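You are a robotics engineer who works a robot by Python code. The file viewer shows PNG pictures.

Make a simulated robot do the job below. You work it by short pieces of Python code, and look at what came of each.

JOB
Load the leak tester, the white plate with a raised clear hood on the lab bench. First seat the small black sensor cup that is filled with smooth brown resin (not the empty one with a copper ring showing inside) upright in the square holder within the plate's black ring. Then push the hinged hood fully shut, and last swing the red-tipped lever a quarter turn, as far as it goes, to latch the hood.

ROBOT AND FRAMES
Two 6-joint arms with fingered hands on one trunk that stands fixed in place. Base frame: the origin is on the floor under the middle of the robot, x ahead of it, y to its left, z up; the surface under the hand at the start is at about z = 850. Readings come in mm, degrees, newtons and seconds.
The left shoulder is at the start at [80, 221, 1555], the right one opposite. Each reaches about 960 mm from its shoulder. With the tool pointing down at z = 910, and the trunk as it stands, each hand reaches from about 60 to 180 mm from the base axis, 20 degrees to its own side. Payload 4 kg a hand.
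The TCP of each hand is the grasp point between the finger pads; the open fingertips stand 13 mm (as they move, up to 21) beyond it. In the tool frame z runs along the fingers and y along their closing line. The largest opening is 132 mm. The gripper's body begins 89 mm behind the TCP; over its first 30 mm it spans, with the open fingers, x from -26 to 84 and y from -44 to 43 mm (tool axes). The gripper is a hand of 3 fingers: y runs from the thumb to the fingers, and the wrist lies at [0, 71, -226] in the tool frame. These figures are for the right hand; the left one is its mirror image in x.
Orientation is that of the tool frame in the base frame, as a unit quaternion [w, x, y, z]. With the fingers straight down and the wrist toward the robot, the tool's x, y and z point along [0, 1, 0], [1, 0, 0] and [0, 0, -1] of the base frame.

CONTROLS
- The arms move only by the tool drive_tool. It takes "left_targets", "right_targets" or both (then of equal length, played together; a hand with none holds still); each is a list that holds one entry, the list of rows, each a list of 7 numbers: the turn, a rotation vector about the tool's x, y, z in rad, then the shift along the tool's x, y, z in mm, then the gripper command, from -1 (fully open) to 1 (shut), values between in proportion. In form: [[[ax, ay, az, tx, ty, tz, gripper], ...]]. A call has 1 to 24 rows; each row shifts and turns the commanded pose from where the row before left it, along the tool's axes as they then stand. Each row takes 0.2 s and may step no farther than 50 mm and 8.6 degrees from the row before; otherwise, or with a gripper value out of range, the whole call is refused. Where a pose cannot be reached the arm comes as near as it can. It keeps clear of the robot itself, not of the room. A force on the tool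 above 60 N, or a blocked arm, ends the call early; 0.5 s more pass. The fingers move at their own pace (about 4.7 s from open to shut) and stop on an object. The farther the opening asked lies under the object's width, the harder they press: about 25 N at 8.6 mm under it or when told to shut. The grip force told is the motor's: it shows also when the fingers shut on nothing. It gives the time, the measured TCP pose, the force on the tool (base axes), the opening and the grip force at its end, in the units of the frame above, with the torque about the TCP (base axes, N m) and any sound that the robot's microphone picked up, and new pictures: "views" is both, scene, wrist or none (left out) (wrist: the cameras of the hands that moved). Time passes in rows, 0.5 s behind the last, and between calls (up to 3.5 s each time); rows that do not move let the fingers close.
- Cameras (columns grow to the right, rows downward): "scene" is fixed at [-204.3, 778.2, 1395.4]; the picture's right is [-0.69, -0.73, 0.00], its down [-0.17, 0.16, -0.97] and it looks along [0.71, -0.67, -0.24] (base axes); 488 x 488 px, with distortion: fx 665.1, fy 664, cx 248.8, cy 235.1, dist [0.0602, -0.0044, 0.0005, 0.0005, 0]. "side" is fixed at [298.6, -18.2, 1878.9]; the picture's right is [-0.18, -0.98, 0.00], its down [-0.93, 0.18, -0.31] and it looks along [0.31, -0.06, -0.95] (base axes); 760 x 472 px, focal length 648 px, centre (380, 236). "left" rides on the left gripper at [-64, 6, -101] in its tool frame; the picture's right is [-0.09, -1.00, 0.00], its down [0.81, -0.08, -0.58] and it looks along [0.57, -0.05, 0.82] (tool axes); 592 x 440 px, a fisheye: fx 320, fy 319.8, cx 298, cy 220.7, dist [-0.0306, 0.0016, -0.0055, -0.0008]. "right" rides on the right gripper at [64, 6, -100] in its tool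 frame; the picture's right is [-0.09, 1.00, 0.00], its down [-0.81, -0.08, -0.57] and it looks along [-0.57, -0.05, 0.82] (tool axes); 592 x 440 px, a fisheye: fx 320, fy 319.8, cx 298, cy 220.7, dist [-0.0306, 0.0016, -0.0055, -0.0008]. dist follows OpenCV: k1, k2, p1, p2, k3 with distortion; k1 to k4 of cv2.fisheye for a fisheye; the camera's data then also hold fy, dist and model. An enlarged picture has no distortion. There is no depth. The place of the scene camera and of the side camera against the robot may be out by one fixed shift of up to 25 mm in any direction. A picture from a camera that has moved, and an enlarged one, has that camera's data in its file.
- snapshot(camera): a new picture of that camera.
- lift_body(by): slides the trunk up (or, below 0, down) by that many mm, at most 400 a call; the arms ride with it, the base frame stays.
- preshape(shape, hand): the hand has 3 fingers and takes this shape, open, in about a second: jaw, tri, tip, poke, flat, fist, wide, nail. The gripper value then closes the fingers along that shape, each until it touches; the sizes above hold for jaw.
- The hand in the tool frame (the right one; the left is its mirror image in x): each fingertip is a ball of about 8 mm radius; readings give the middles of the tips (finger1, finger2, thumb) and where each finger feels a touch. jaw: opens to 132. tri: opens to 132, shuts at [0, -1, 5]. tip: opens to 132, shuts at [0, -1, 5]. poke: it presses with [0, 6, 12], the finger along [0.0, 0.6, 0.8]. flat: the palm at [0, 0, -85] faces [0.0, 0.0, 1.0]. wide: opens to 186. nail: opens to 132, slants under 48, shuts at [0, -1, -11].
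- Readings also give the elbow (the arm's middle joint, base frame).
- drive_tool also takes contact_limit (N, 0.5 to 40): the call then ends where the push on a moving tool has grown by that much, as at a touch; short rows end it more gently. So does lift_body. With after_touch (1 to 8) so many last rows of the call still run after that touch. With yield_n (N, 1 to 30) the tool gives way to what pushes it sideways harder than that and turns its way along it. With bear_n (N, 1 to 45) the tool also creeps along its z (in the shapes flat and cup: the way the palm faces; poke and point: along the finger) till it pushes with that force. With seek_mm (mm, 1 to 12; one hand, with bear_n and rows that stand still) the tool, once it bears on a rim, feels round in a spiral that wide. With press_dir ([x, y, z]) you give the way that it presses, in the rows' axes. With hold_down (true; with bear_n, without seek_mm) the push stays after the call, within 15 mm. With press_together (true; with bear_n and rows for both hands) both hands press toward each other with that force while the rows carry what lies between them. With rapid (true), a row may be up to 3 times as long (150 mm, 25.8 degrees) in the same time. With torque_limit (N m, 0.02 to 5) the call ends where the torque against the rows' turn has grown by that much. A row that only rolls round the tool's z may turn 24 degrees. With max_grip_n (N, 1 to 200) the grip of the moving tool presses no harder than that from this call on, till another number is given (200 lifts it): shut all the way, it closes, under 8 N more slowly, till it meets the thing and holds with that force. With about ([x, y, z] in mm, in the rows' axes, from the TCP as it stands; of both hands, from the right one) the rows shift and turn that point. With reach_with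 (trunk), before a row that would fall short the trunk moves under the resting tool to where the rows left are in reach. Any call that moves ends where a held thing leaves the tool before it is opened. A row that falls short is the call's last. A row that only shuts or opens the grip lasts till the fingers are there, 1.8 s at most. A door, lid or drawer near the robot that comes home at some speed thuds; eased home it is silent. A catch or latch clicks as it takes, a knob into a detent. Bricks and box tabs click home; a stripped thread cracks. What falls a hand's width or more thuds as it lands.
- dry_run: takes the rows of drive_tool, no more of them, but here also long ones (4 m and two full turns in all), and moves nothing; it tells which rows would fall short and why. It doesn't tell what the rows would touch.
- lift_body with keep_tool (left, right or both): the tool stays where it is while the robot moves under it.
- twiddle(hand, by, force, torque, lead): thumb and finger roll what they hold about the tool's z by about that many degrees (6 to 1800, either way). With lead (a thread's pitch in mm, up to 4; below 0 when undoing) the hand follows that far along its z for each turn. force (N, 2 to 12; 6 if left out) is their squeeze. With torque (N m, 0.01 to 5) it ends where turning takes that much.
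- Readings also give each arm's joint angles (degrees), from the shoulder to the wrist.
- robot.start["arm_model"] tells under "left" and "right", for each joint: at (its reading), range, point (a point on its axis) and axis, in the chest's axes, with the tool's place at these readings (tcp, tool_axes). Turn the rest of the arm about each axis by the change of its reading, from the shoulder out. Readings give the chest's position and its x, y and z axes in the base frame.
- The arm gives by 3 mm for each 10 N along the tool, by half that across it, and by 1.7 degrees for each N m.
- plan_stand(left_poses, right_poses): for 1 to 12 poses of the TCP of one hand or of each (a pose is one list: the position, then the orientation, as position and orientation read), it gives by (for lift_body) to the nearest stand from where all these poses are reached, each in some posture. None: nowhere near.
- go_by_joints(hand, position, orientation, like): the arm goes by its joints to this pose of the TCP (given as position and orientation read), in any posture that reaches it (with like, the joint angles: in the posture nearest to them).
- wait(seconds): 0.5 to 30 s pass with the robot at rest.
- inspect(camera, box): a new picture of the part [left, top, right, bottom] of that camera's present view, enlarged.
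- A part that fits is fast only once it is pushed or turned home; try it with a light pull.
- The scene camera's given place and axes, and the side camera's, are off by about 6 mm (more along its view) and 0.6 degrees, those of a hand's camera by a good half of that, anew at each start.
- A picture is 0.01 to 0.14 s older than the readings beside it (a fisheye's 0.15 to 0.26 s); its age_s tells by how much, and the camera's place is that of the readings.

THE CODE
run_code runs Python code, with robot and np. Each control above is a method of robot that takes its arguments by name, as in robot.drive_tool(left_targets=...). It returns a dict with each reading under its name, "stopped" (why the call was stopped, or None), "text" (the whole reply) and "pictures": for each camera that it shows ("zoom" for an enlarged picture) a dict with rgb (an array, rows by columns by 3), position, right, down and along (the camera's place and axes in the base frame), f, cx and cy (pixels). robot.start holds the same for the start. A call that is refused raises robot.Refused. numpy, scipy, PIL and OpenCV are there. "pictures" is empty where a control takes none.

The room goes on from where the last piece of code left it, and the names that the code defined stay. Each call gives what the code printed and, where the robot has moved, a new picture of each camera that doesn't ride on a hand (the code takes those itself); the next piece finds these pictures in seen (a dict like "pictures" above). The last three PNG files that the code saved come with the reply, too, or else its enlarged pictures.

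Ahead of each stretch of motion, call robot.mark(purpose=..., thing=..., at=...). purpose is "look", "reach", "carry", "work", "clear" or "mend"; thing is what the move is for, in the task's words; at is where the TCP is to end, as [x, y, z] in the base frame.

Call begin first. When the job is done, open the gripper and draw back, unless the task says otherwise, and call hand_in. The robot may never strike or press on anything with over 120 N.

Request:
begin()

```text
The code runs in /workdir/runs/start0.
time_s: 0.0
left_position: [601.5, 220.8, 941.3]
left_orientation: [-0.001, 0.707, 0.707, 0.0]
left_contact_force: [-0.1, -0.6, -0.6]
left_wrist_torque: [0.02, 0.01, -0.04]
left_opening: 131.9
left_gripper_force: 0.2
left_shape: jaw
left_fingertips: [[-11.6, 74.2, 5.2], [12.0, 73.8, 5.8], [-0.3, -75.4, 4.1]]
left_joint angles: [0.0, 39.1, 0.0, 36.9, 0.0, -115.9, 0.0]
left_elbow: [349.5, 220.4, 1287.9]
right_position: [568.9, -401.4, 943.1]
right_orientation: [-0.001, 0.707, 0.707, 0.0]
right_contact_force: [0.0, 0.5, 1.0]
right_wrist_torque: [0.0, 0.07, 0.01]
right_opening: 131.7
right_gripper_force: 0.1
right_shape: jaw
right_fingertips: [[12.0, 73.9, 4.7], [-11.6, 74.2, 5.0], [-0.6, -75.1, 3.9]]
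right_joint angles: [17.8, 37.2, 0.0, 40.6, -12.5, -115.8, -19.3]
right_elbow: [326.3, -298.8, 1282.1]
trunk travel left (down, up): [-808.0, 32.0]
chest position: [5.4, -0.2, 1554.9]
chest axes: [[1.0, 0.0, -0.0035], [0.0, 1.0, 0.0005], [0.0035, -0.0005, 1.0]]
at 0 s; pictures: scene, side
```

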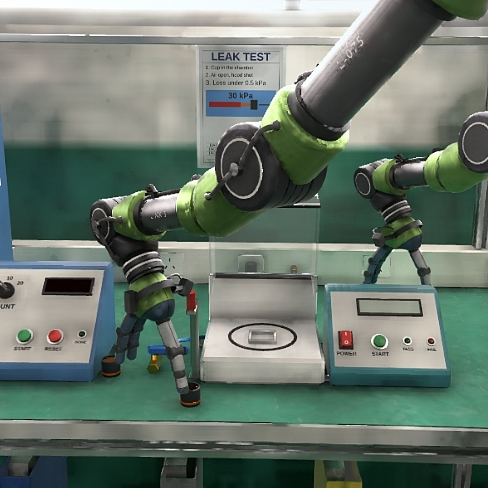

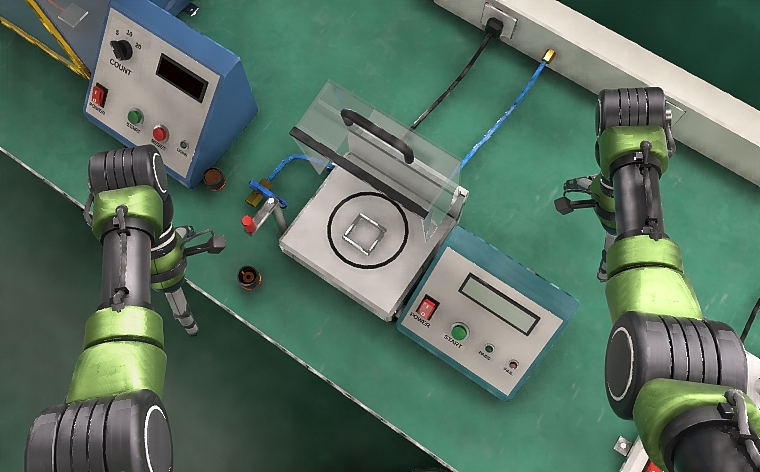

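```python
print(robot.start.keys())
print(robot.start['arm_model'])
for k,v in robot.start['pictures'].items():
    print(k,{a:b for a,b in v.items() if a!='rgb'})
r1=robot.inspect(camera='side',box=[180,140,340,300])
r2=robot.inspect(camera='side',box=[260,70,500,330])
r3=robot.inspect(camera='scene',box=[80,180,340,440])
for r in (r1,r2,r3):
    print(r['text']); print({a:(b if a!='rgb' else b.shape) for a,b in r['pictures']['zoom'].items()})
```

```text
dict_keys(['stopped', 'text', 'time_s', 'left_position', 'left_orientation', 'left_contact_force', 'left_wrist_torque', 'left_opening', 'left_gripper_force', 'left_shape', 'left_fingertips', 'left_joint angles', 'left_elbow', 'right_position', 'right_orientation', 'right_contact_force', 'right_wrist_torque', 'right_opening', 'right_gripper_force', 'right_shape', 'right_fingertips', 'right_joint angles', 'right_elbow', 'trunk travel left (down, up)', 'chest position', 'chest axes', 'pictures', 'arm_model'])
{'left': {'at': [0.0, 39.11, 0.0, 36.87, 0.0, -115.92, 0.0], 'range': [[-107.0, 107.0], [-66.0, 124.0], [0.0, 0.0], [2.0, 147.0], [-164.0, 164.0], [-115.0, 115.0], [-172.0, 172.0]], 'point': [[74.2, 221.6, 103.9], [74.6, 221.6, 0.3], [145.8, 221.5, -86.7], [341.5, 221.5, -265.8], [438.7, 221.4, -328.8], [664.6, 221.4, -384.3], [619.8, 221.4, -438.1]], 'axis': [[-0.0035, 0.0005, 1.0], [0.0, -1.0, 0.0005], [0.0, 0.0, 0.0], [0.0, -1.0, 0.0005], [-0.9711, 0.0001, 0.2388], [0.0, -1.0, 0.0004], [0.6392, 0.0003, 0.769]], 'slides': [False, False, False, False, False, False, False], 'tcp': [594.9, 221.3, -610.2], 'tool_axes': [[0.0, 1.0, -0.0004], [1.0, 0.0, 0.0047], [0.0047, -0.0005, -1.0]]}, 'right': {'at': [17.76, 37.24, 0.0, 40.62, -12.55, -115.81, -19.34], 'range': [[-107.0, 107.0], [-66.0, 124.0], [0.0, 0.0], [2.0, 147.0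], [-164.0, 164.0], [-115.0, 115.0], [-172.0, 172.0]], 'point': [[74.2, -220.0, 104.1], [74.6, -220.1, 0.5], [139.7, -240.9, -88.8], [320.4, -298.7, -274.2], [414.9, -328.9, -333.9], [631.6, -398.3, -382.1], [586.9, -398.3, -436.0]], 'axis': [[0.0035, -0.0005, -1.0], [-0.3051, -0.9523, -0.0006], [0.0, 0.0, 0.0], [-0.3051, -0.9523, -0.0006], [0.9317, -0.2984, -0.207], [-0.255, -0.9434, 0.2119], [-0.6383, -0.0003, -0.7698]], 'slides': [False, False, False, False, False, False, False], 'tcp': [562.2, -398.4, -608.1], 'tool_axes': [[0.0001, 1.0, -0.0005], [1.0, -0.0001, 0.0058], [0.0058, -0.0005, -1.0]]}}
scene {'position': array([-204.3,  778.2, 1395.4]), 'right': array([-0.6873, -0.7263,  0.    ]), 'down': array([-0.1724,  0.1632, -0.9714]), 'along': array([ 0.7056, -0.6677, -0.2374]), 'f': 665.1, 'cx': 248.8, 'cy': 235.1, 'fy': 664.0, 'dist': array([ 0.0602, -0.0044,  0.0005,  0.0005,  0.    ]), 'model': 'radial', 'age_s': 0.097}
right {'position': array([ 575.2, -335.4, 1043.1]), 'right': array([ 9.958e-01, -9.170e-02,  7.000e-04]), 'down': array([-0.0753, -0.8142,  0.5757]), 'along': array([-0.0523, -0.5734, -0.8177]), 'f': 320.0, 'cx': 298.0, 'cy': 220.7, 'fy': 319.8, 'dist': array([-0.0306,  0.0016, -0.0055, -0.0008]), 'model': 'fisheye', 'age_s': 0.233}
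left {'position': array([ 608.5,  155.9, 1040.4]), 'right': array([-0.9957, -0.0931,  0.0016]), 'down': array([-0.0753,  0.8143,  0.5754]), 'along': array([-0.0548,  0.5729, -0.8178]), 'f': 320.0, 'cx': 298.0, 'cy': 220.7, 'fy': 319.8, 'dist': array([-0.0306,  0.0016, -0.0055, -0.0008]), 'model': 'fisheye', 'age_s': 0.201}
side {'position': array([ 298.6,  -18.2, 1878.9]), 'right': array([-0.185 , -0.9827,  0.    ]), 'down': array([-0.9336,  0.1757, -0.3124]), 'along': array([ 0.307 , -0.0578, -0.95  ]), 'f': 648.4, 'cx': 380.0, 'cy': 236.0, 'age_s': 0.086}
2.95 times; it has an f, cx and cy of its own
{'position': array([ 298.6,  -18.2, 1878.9]), 'right': array([-0.185 , -0.9827,  0.    ]), 'down': array([-0.9336,  0.1757, -0.3124]), 'along': array([ 0.307 , -0.0578, -0.95  ]), 'f': 1912.8, 'cx': 734.0, 'cy': 283.2, 'age_s': 0.086, 'rgb': (472, 760, 3)}
1.82 times; it has an f, cx and cy of its own
{'position': array([ 298.6,  -18.2, 1878.9]), 'right': array([-0.185 , -0.9827,  0.    ]), 'down': array([-0.9336,  0.1757, -0.3124]), 'along': array([ 0.307 , -0.0578, -0.95  ]), 'f': 1177.1, 'cx': 380.0, 'cy': 301.4, 'age_s': 0.086, 'rgb': (472, 760, 3)}
1.88 times; it has an f, cx and cy of its own
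{'position': array([-204.3,  778.2, 1395.4]), 'right': array([-0.6873, -0.7263,  0.    ]), 'down': array([-0.1724,  0.1632, -0.9714]), 'along': array([ 0.7056, -0.6677, -0.2374]), 'f': 1252.1, 'cx': 316.5, 'cy': 103.8, 'age_s': 0.097, 'rgb': (488, 488, 3)}
at 0 s; pictures: 002_zoom.png, 003_zoom.png, 004_zoom.png
```

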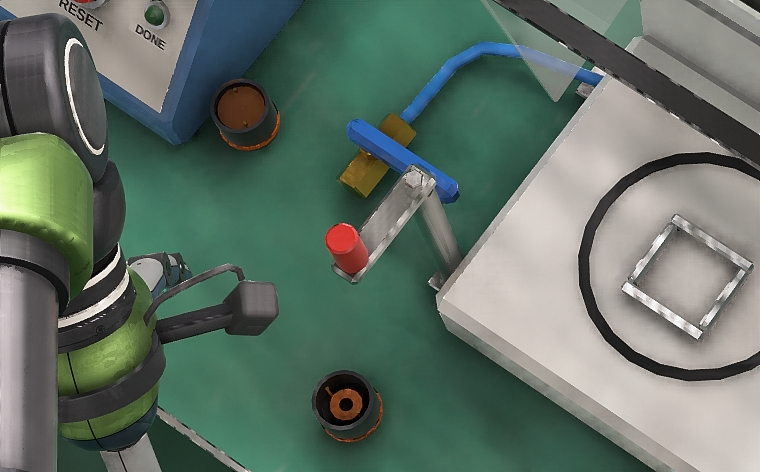

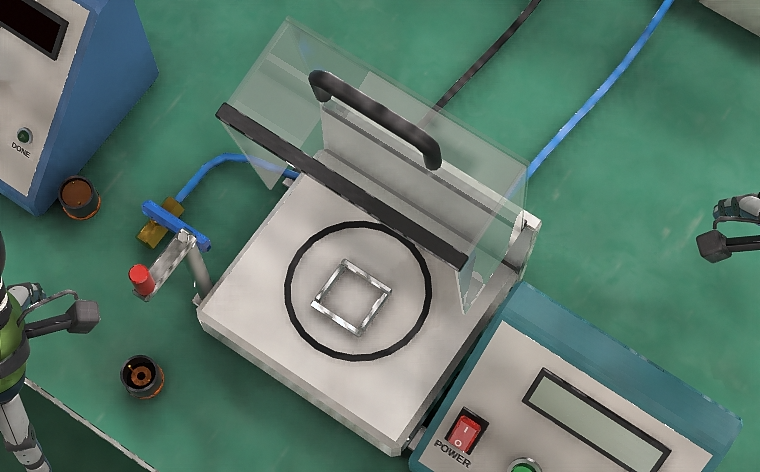

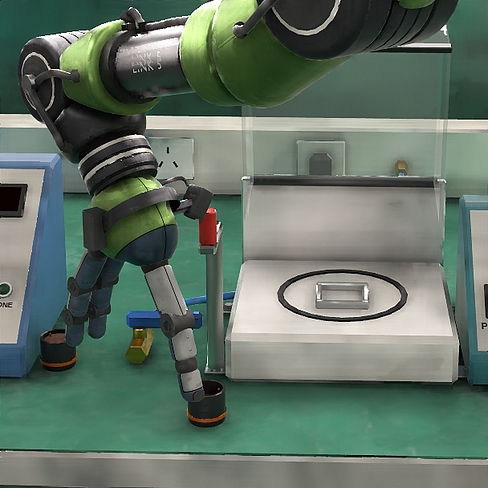

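```python
import cv2
from PIL import Image
from scipy.spatial.transform import Rotation as Rot
def save(p,name,scale=1):
    im=Image.fromarray(np.asarray(p['rgb'] if isinstance(p,dict) else p).astype(np.uint8))
    if scale!=1: im=im.resize((int(im.width*scale),int(im.height*scale)),Image.LANCZOS)
    im.save(name)
def ray(p,u,v):
    fx=p['f'];fy=p.get('fy',fx)
    if 'dist' in p:
        K=np.array([[fx,0,p['cx']],[0,fy,p['cy']],[0,0,1.]])
        pt=np.array([[[u,v]]],float)
        if p['model']=='fisheye': x,y=cv2.fisheye.undistortPoints(pt,K,np.array(p['dist'],float))[0,0]
        else: x,y=cv2.undistortPoints(pt,K,np.array(p['dist'],float))[0,0]
    else: x,y=(u-p['cx'])/fx,(v-p['cy'])/fy
    d=np.array(p['along'])+x*np.array(p['right'])+y*np.array(p['down'])
    return np.array(p['position'],float),d/np.linalg.norm(d)
def onz(p,u,v,z):
    o,d=ray(p,u,v); return o+d*(z-o[2])/d[2]
def proj(p,P):
    P=np.atleast_2d(np.array(P,float))-p['position']
    c=np.stack([P@p['right'],P@p['down'],P@p['along']],1)
    fx=p['f'];fy=p.get('fy',fx)
    K=np.array([[fx,0,p['cx']],[0,fy,p['cy']],[0,0,1.]])
    if 'dist' in p and p['model']=='fisheye':
        return cv2.fisheye.projectPoints(c[:,None,:],np.zeros(3),np.zeros(3),K,np.array(p['dist'],float))[0][:,0]
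    return cv2.projectPoints(c,np.zeros(3),np.zeros(3),K,np.array(p.get('dist',np.zeros(5)),float))[0][:,0]
def tri(*obs):
    A=np.zeros((3,3));b=np.zeros(3);R=[ray(*o) for o in obs]
    for o,d in R:
        M=np.eye(3)-np.outer(d,d);A+=M;b+=M@o
    P=np.linalg.solve(A,b)
    return P.round(1),[round(float(np.linalg.norm(np.cross(P-o,d))),1) for o,d in R]
np.set_printoptions(suppress=True,precision=3,linewidth=160)
L0=robot.snapshot(camera='left')['pictures']['left']
R0=robot.snapshot(camera='right')['pictures']['right']
save(L0,'l0.png',2);save(R0,'r0.png',2)
Z1,Z2,Z3=[r['pictures']['zoom'] for r in (r1,r2,r3)]
```

```text
at 0 s; pictures: l0.png, r0.png
```

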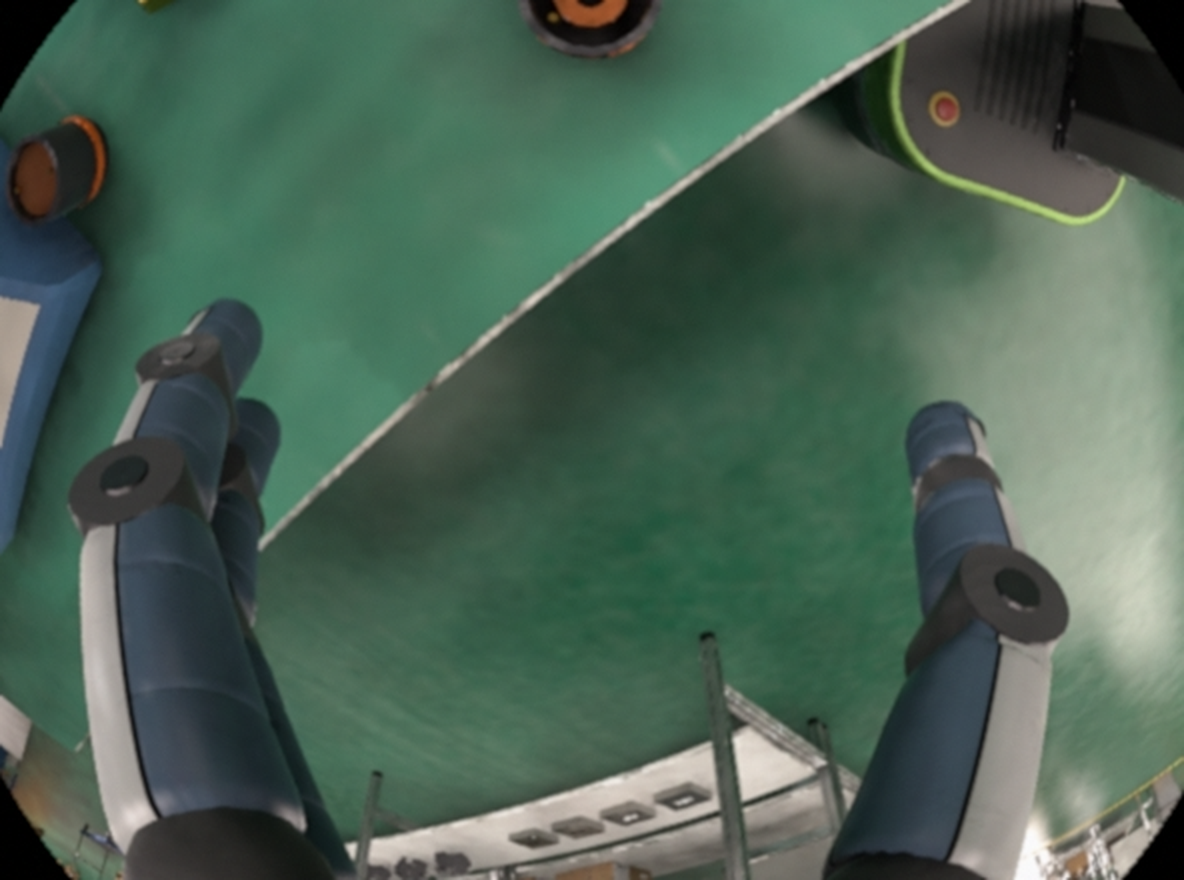

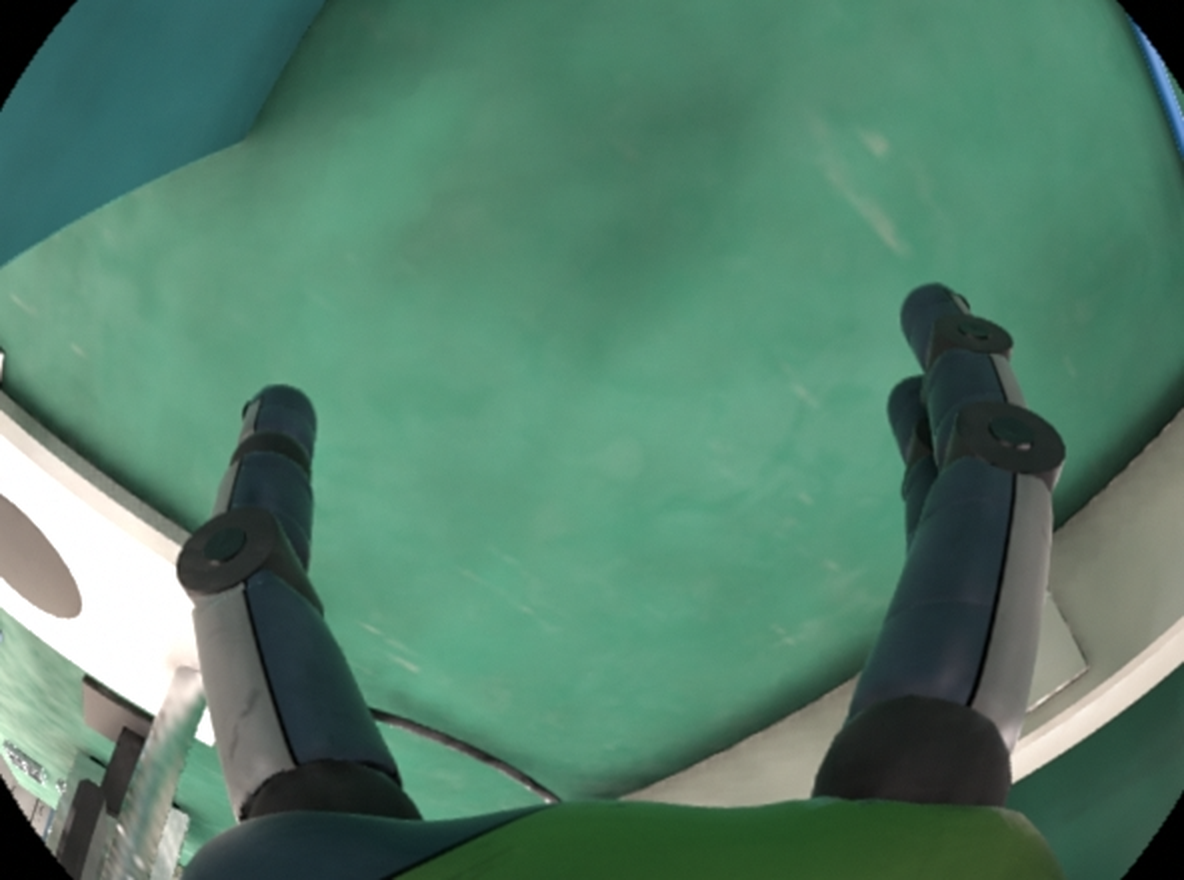

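```python
def zoom(cam,box):
    return robot.inspect(camera=cam,box=box)['pictures']['zoom']
Sa=zoom('side',[170,150,297,229])
Sb=zoom('side',[300,195,427,274])
Sc=zoom('side',[210,180,337,259])
```

```text
at 0 s; pictures: 007_zoom.png, 008_zoom.png, 009_zoom.png
```

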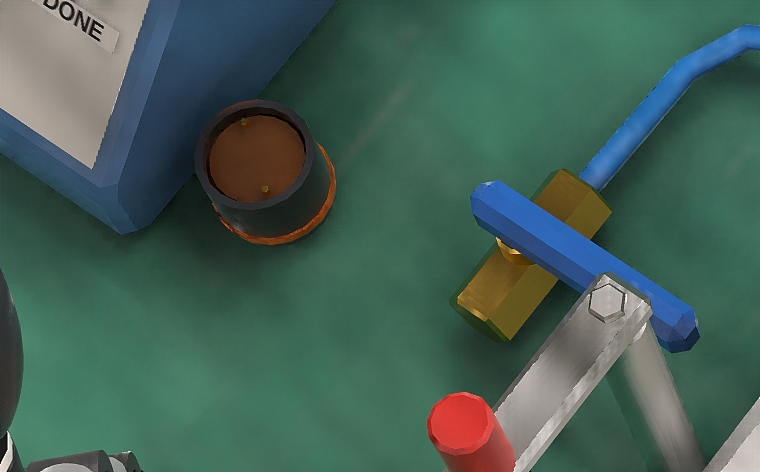

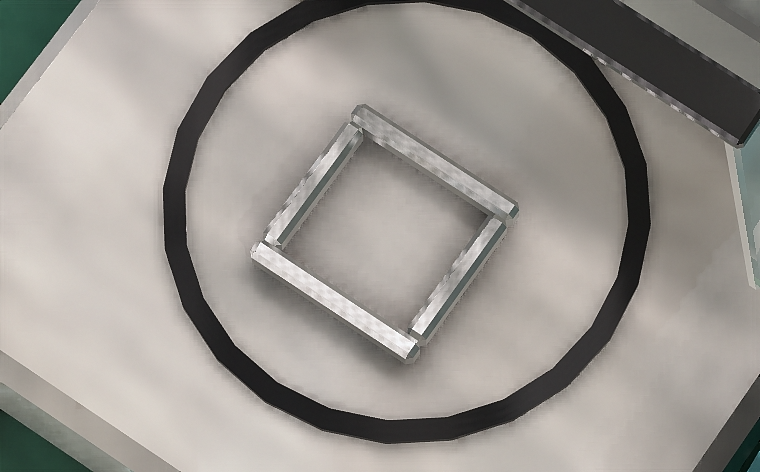

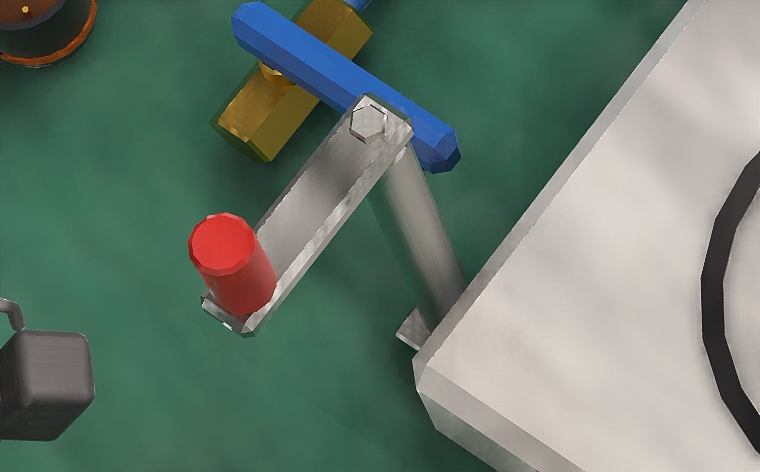

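```python
Ca=zoom('scene',[75,320,157,402])
Cb=zoom('scene',[222,295,304,377])
Cc=zoom('scene',[140,280,250,390])
save(Ca,'ca.png',2);save(Cb,'cb.png',2);save(Cc,'cc.png',2)
```

```text
at 0 s; pictures: ca.png, cb.png, cc.png
```

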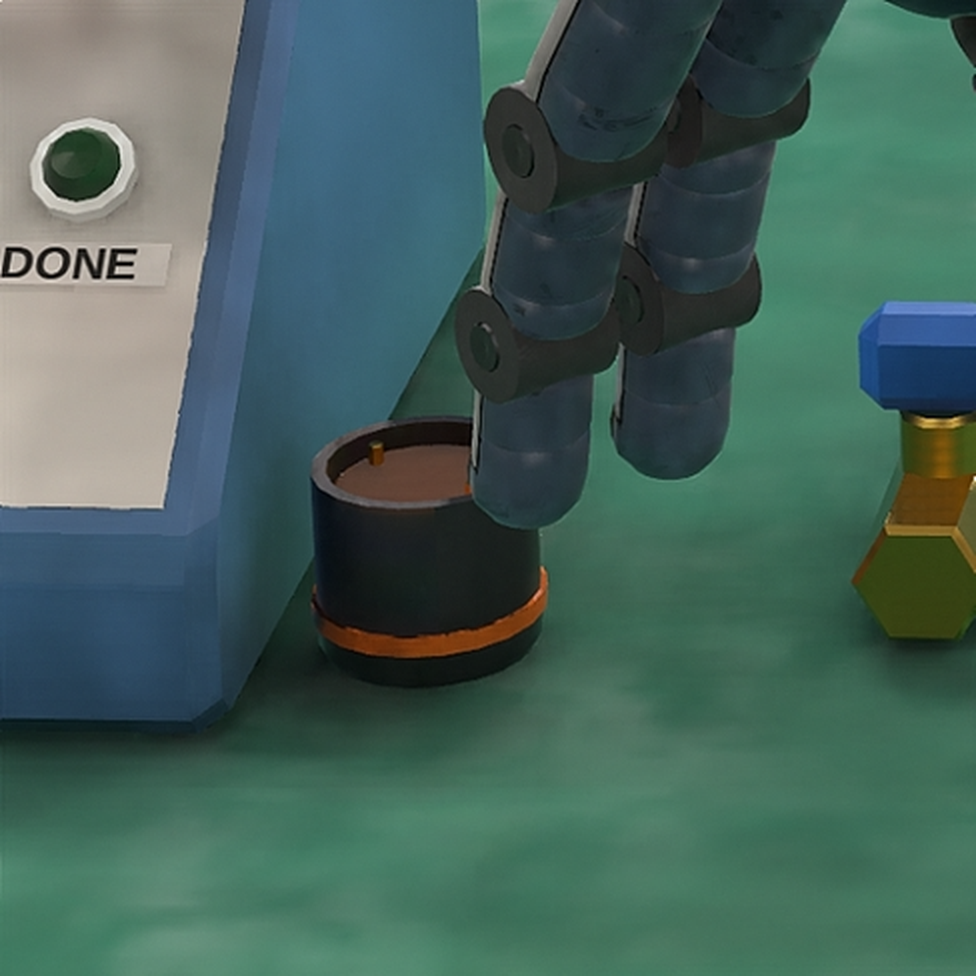

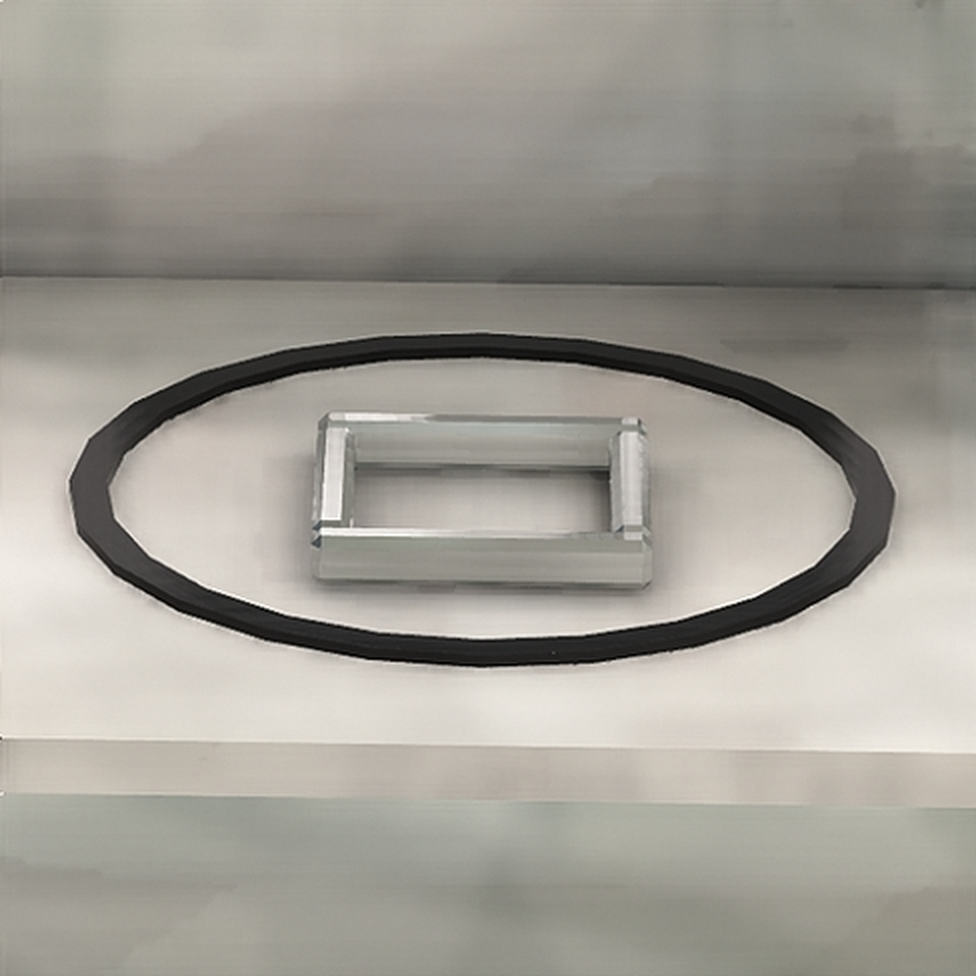

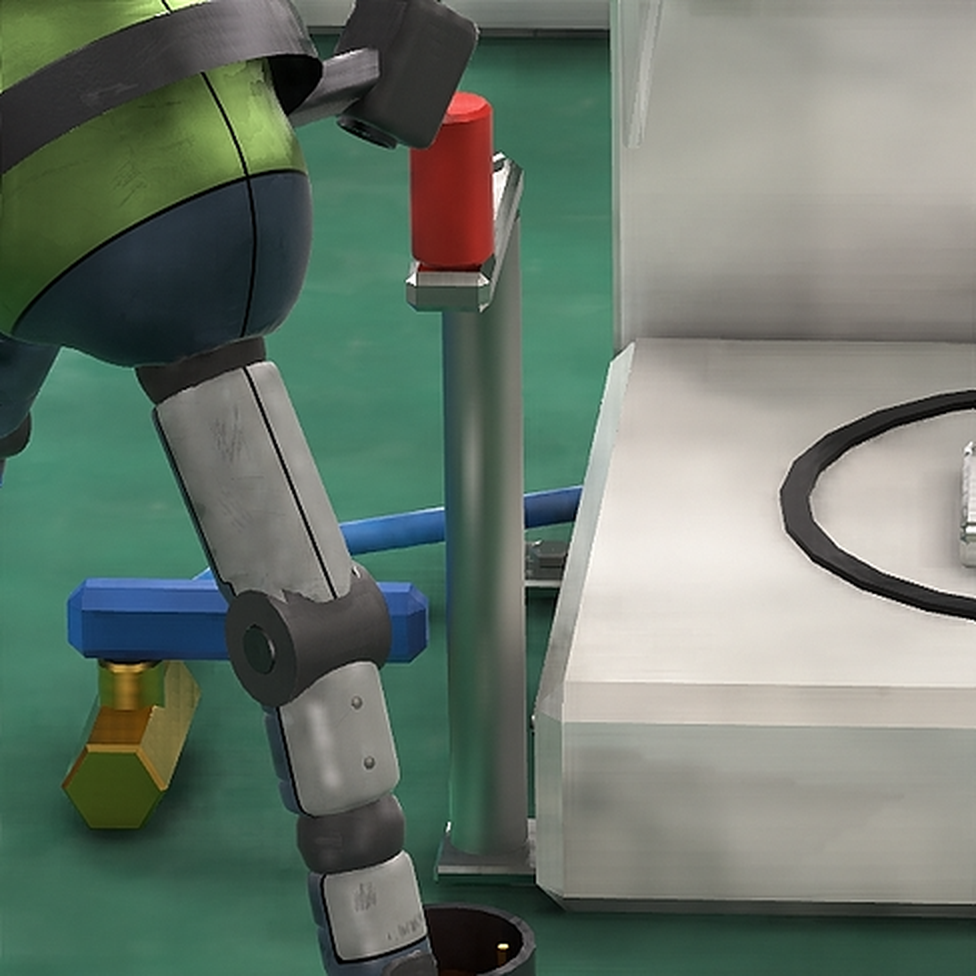

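```python
def qR(q): return Rot.from_quat([q[1],q[2],q[3],q[0]]).as_matrix()
def Rq(R):
    q=Rot.from_matrix(R).as_quat(); return [float(q[3]),float(q[0]),float(q[1]),float(q[2])]
def tips(r,h):
    R=qR(r[h+'_orientation']);return np.array(r[h+'_position'])+np.array(r[h+'_fingertips'])@R.T
S0=robot.start['pictures']['side'];C0=robot.start['pictures']['scene']
tl=tips(robot.start,'left');tr=tips(robot.start,'right')
print(tl,tr)
print('Ca',proj(Ca,tl)*2); print('S0',proj(S0,tl),proj(S0,tr)); print('C0',proj(C0,tl),proj(C0,tr)); print('L0',proj(L0,tl)*2,'R0',proj(R0,tr)*2)
print('cup top',tri((Sa,256,153),(Ca,424/2,461/2)), tri((Sa,256,153),(L0,35/2,180/2)),tri((Ca,424/2,461/2),(L0,35/2,180/2)))
for a,b in [((359,108),(327,416)),((516,208),(642,421)),((413,353),(648,538)),((254,250),(315,533))]:
    print('holder',tri((Sb,*a),(Cb,b[0]/2,b[1]/2)))
print('red top',tri((Sc,222,243),(Cc,452/2,107/2)))
print('bolt',tri((Sc,367,122),(Cc,485/2,160/2)))
Sd=zoom('side',[130,270,257,349])
Cd=zoom('scene',[150,345,232,427]);save(Cd,'cd.png',2)
Se=zoom('side',[540,160,700,290])
save(Sd,'sd.png');save(Se,'se.png')
```

```text
[[675.693 209.207 935.979]
 [675.292 232.808 935.413]
 [526.094 220.506 937.306]] [[ 642.793 -389.393  938.312]
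 [ 643.093 -412.993  937.979]
 [ 493.795 -401.995  939.305]]
Ca [[ 695.572  432.941]
 [ 553.066  486.434]
 [1294.199  807.544]]
S0 [[189.561 224.616]
 [174.352 227.659]
 [191.281 320.383]] [[571.275 177.1  ]
 [585.615 174.461]
 [606.867 265.178]]
C0 [[133.598 356.25 ]
 [121.566 360.804]
 [183.866 387.667]] [[368.096 283.239]
 [374.363 281.148]
 [430.504 297.652]]
L0 [[238.07  333.466]
 [260.295 428.619]
 [940.113 439.104]] R0 [[952.536 335.501]
 [933.335 430.315]
 [258.142 444.085]]
cup top (array([781.6, 181.2, 885.2]), [7.8, 7.8]) (array([765.4, 172.8, 906.2]), [1.6, 1.6]) (array([797.6, 178.6, 881.2]), [1.6, 1.6])
holder (array([659. , -48.9, 914.3]), [6.3, 6.3])
holder (array([623.6, -84.8, 914.1]), [6.0, 6.0])
holder (array([589.4, -51.1, 914.1]), [5.9, 5.9])
holder (array([625.2, -14.7, 914.2]), [6.5, 6.5])
red top (array([ 633. ,  111.6, 1033.6]), [6.6, 6.6])
bolt (array([ 667.6,   76.9, 1006.3]), [6.0, 6.0])
at 0 s; pictures: cd.png, sd.png, se.png
```

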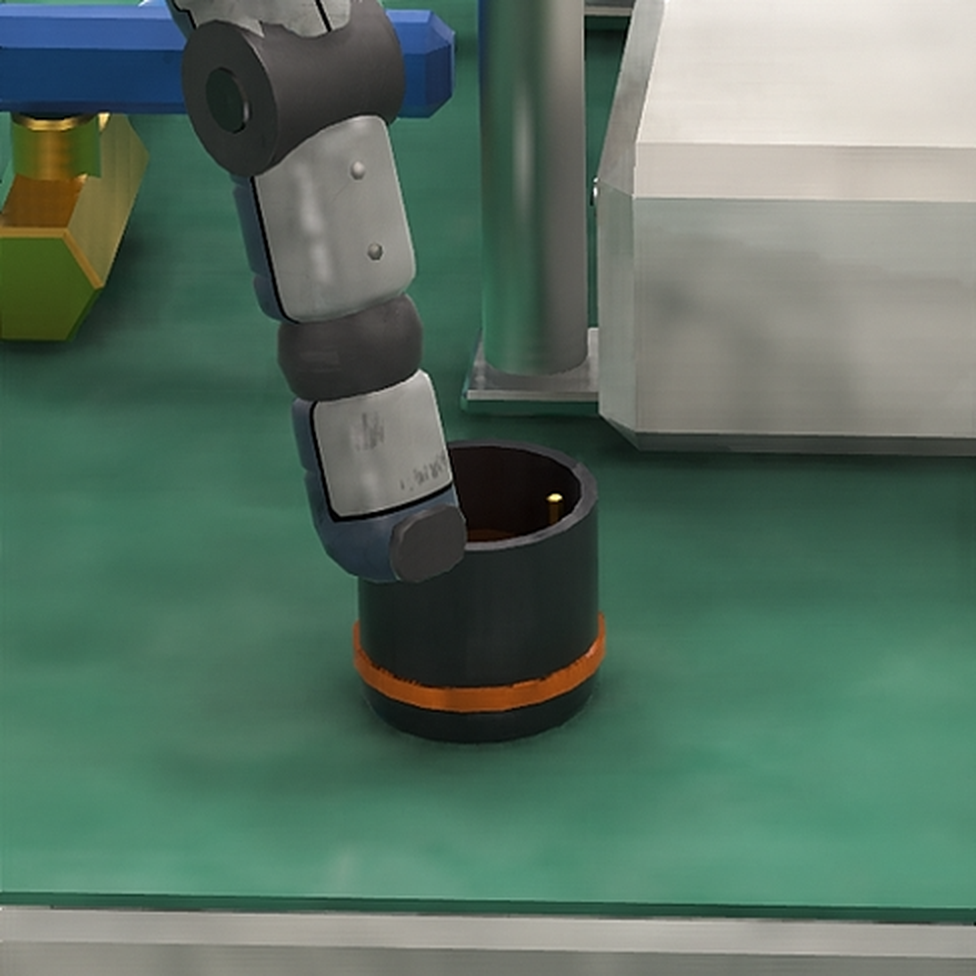

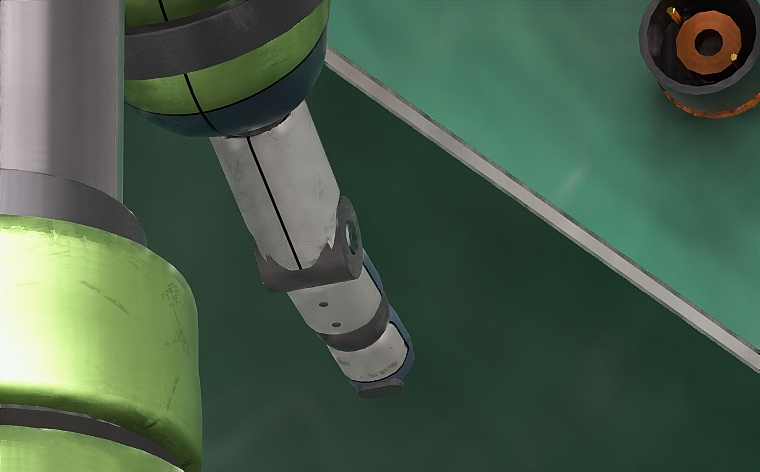

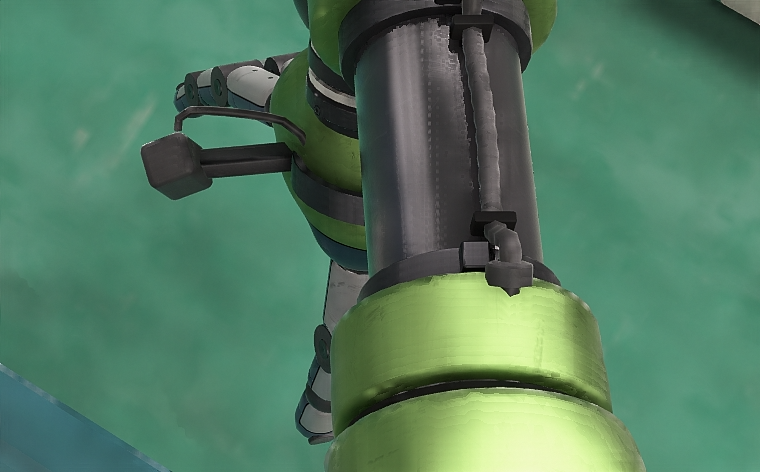

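```python
Ce=zoom('scene',[355,225,445,315]);save(Ce,'ce.png',2)
Cf=zoom('scene',[195,160,335,300]);save(Cf,'cf.png',2)
Sf=zoom('side',[270,70,480,250]);save(Sf,'sf.png',2)
```

```text
at 0 s; pictures: ce.png, cf.png, sf.png
```

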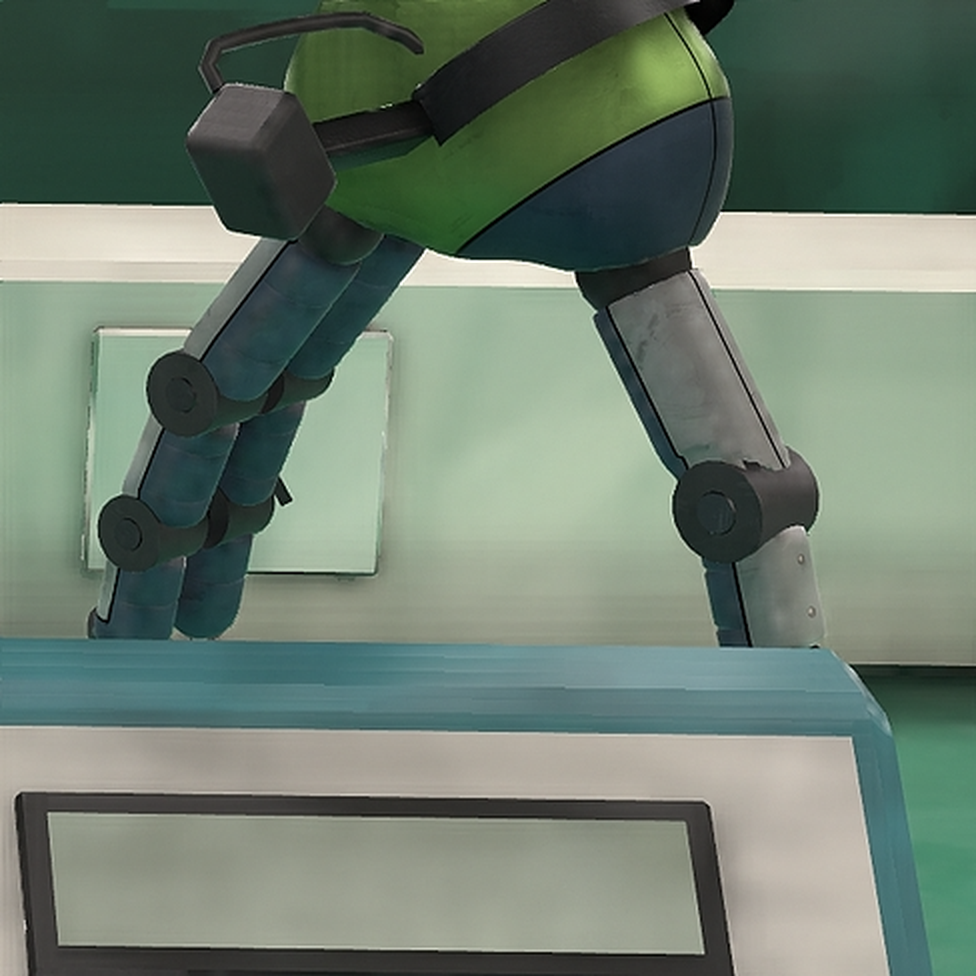

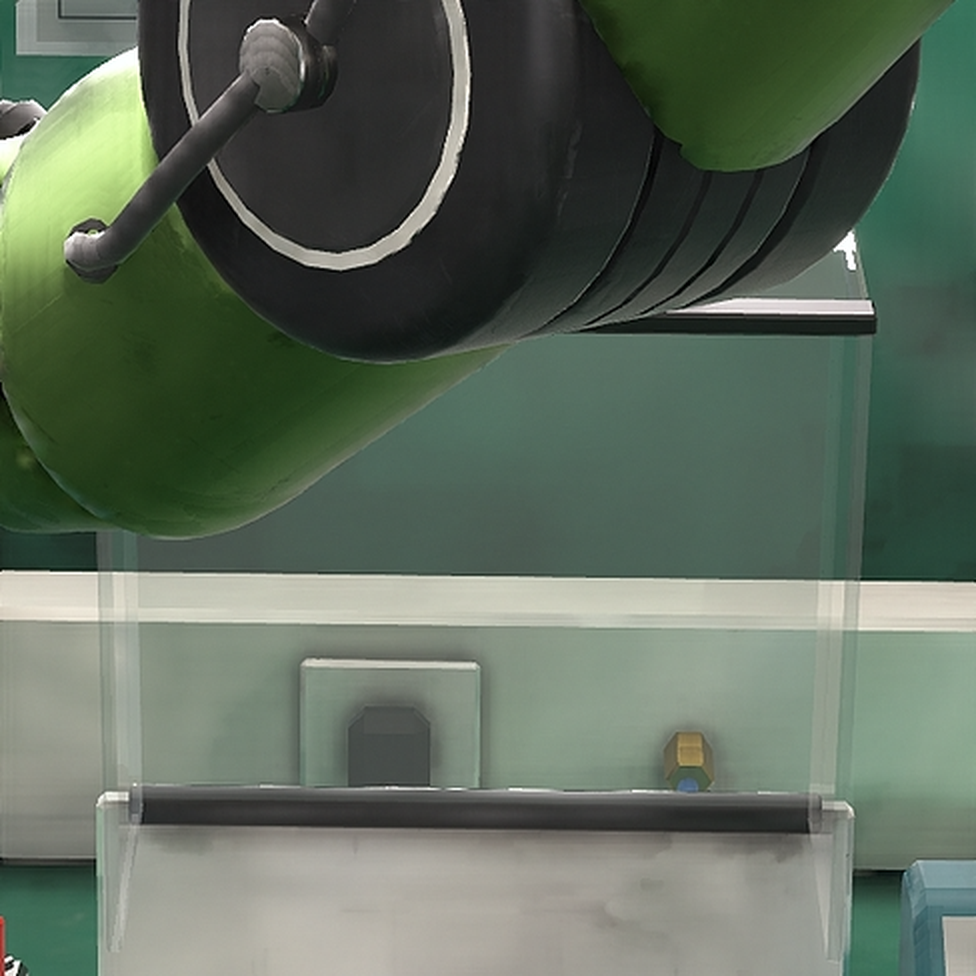

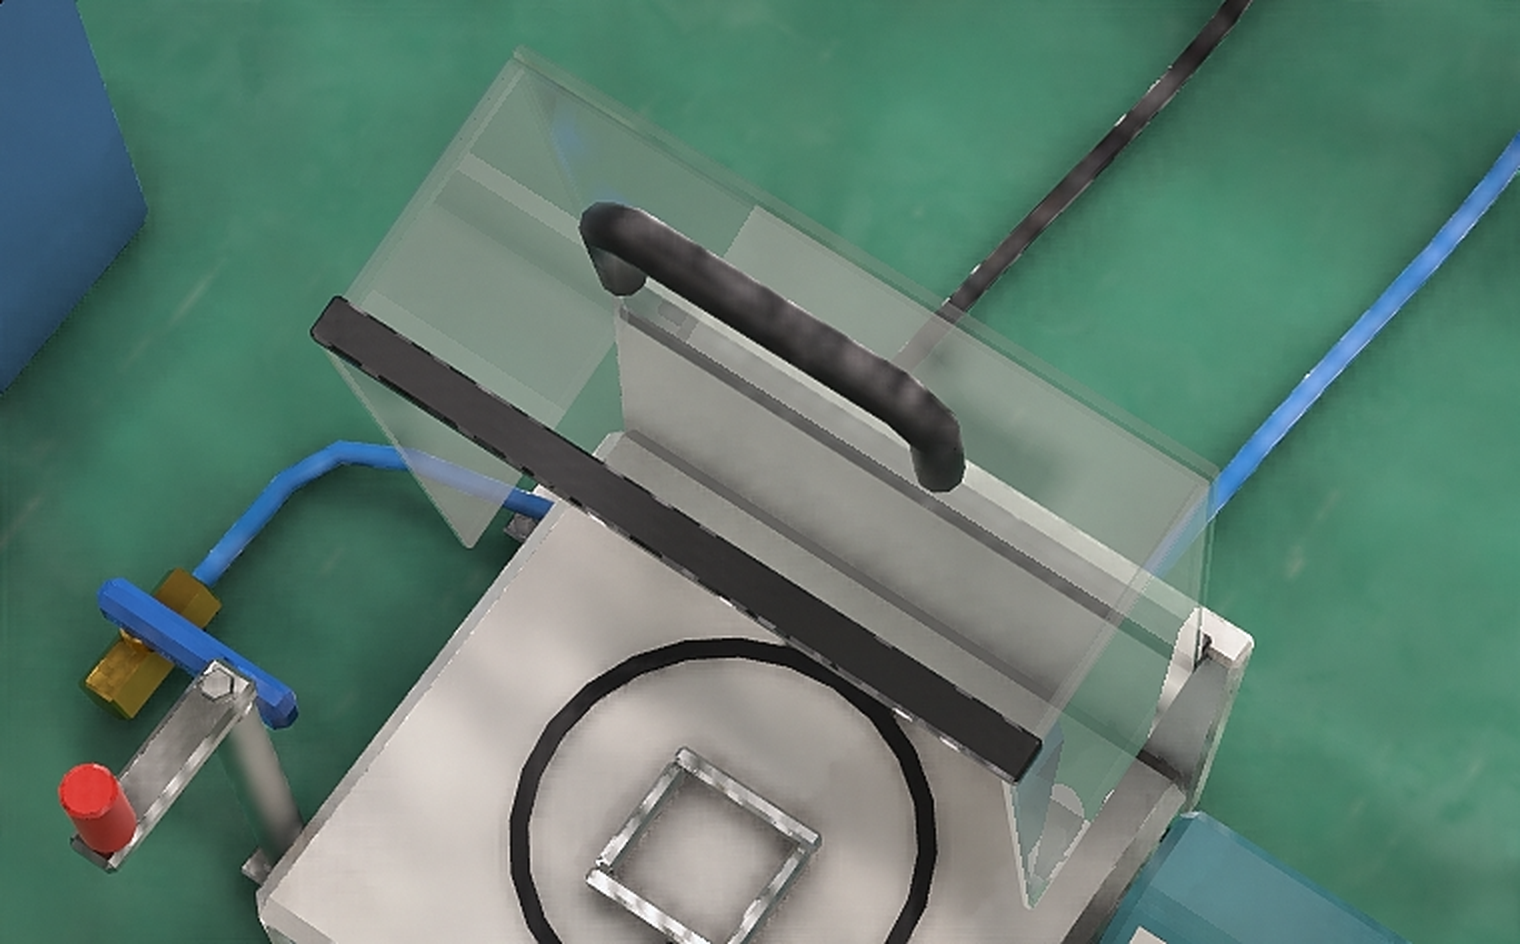

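```python
Cg=zoom('scene',[0,250,150,400]);save(Cg,'cg.png',2)
Ch=zoom('scene',[190,255,340,405]);save(Ch,'ch.png',2)
Sg=zoom('side',[70,0,290,210]);save(Sg,'sg.png',2)
```

```text
at 0 s; pictures: cg.png, ch.png, sg.png
```

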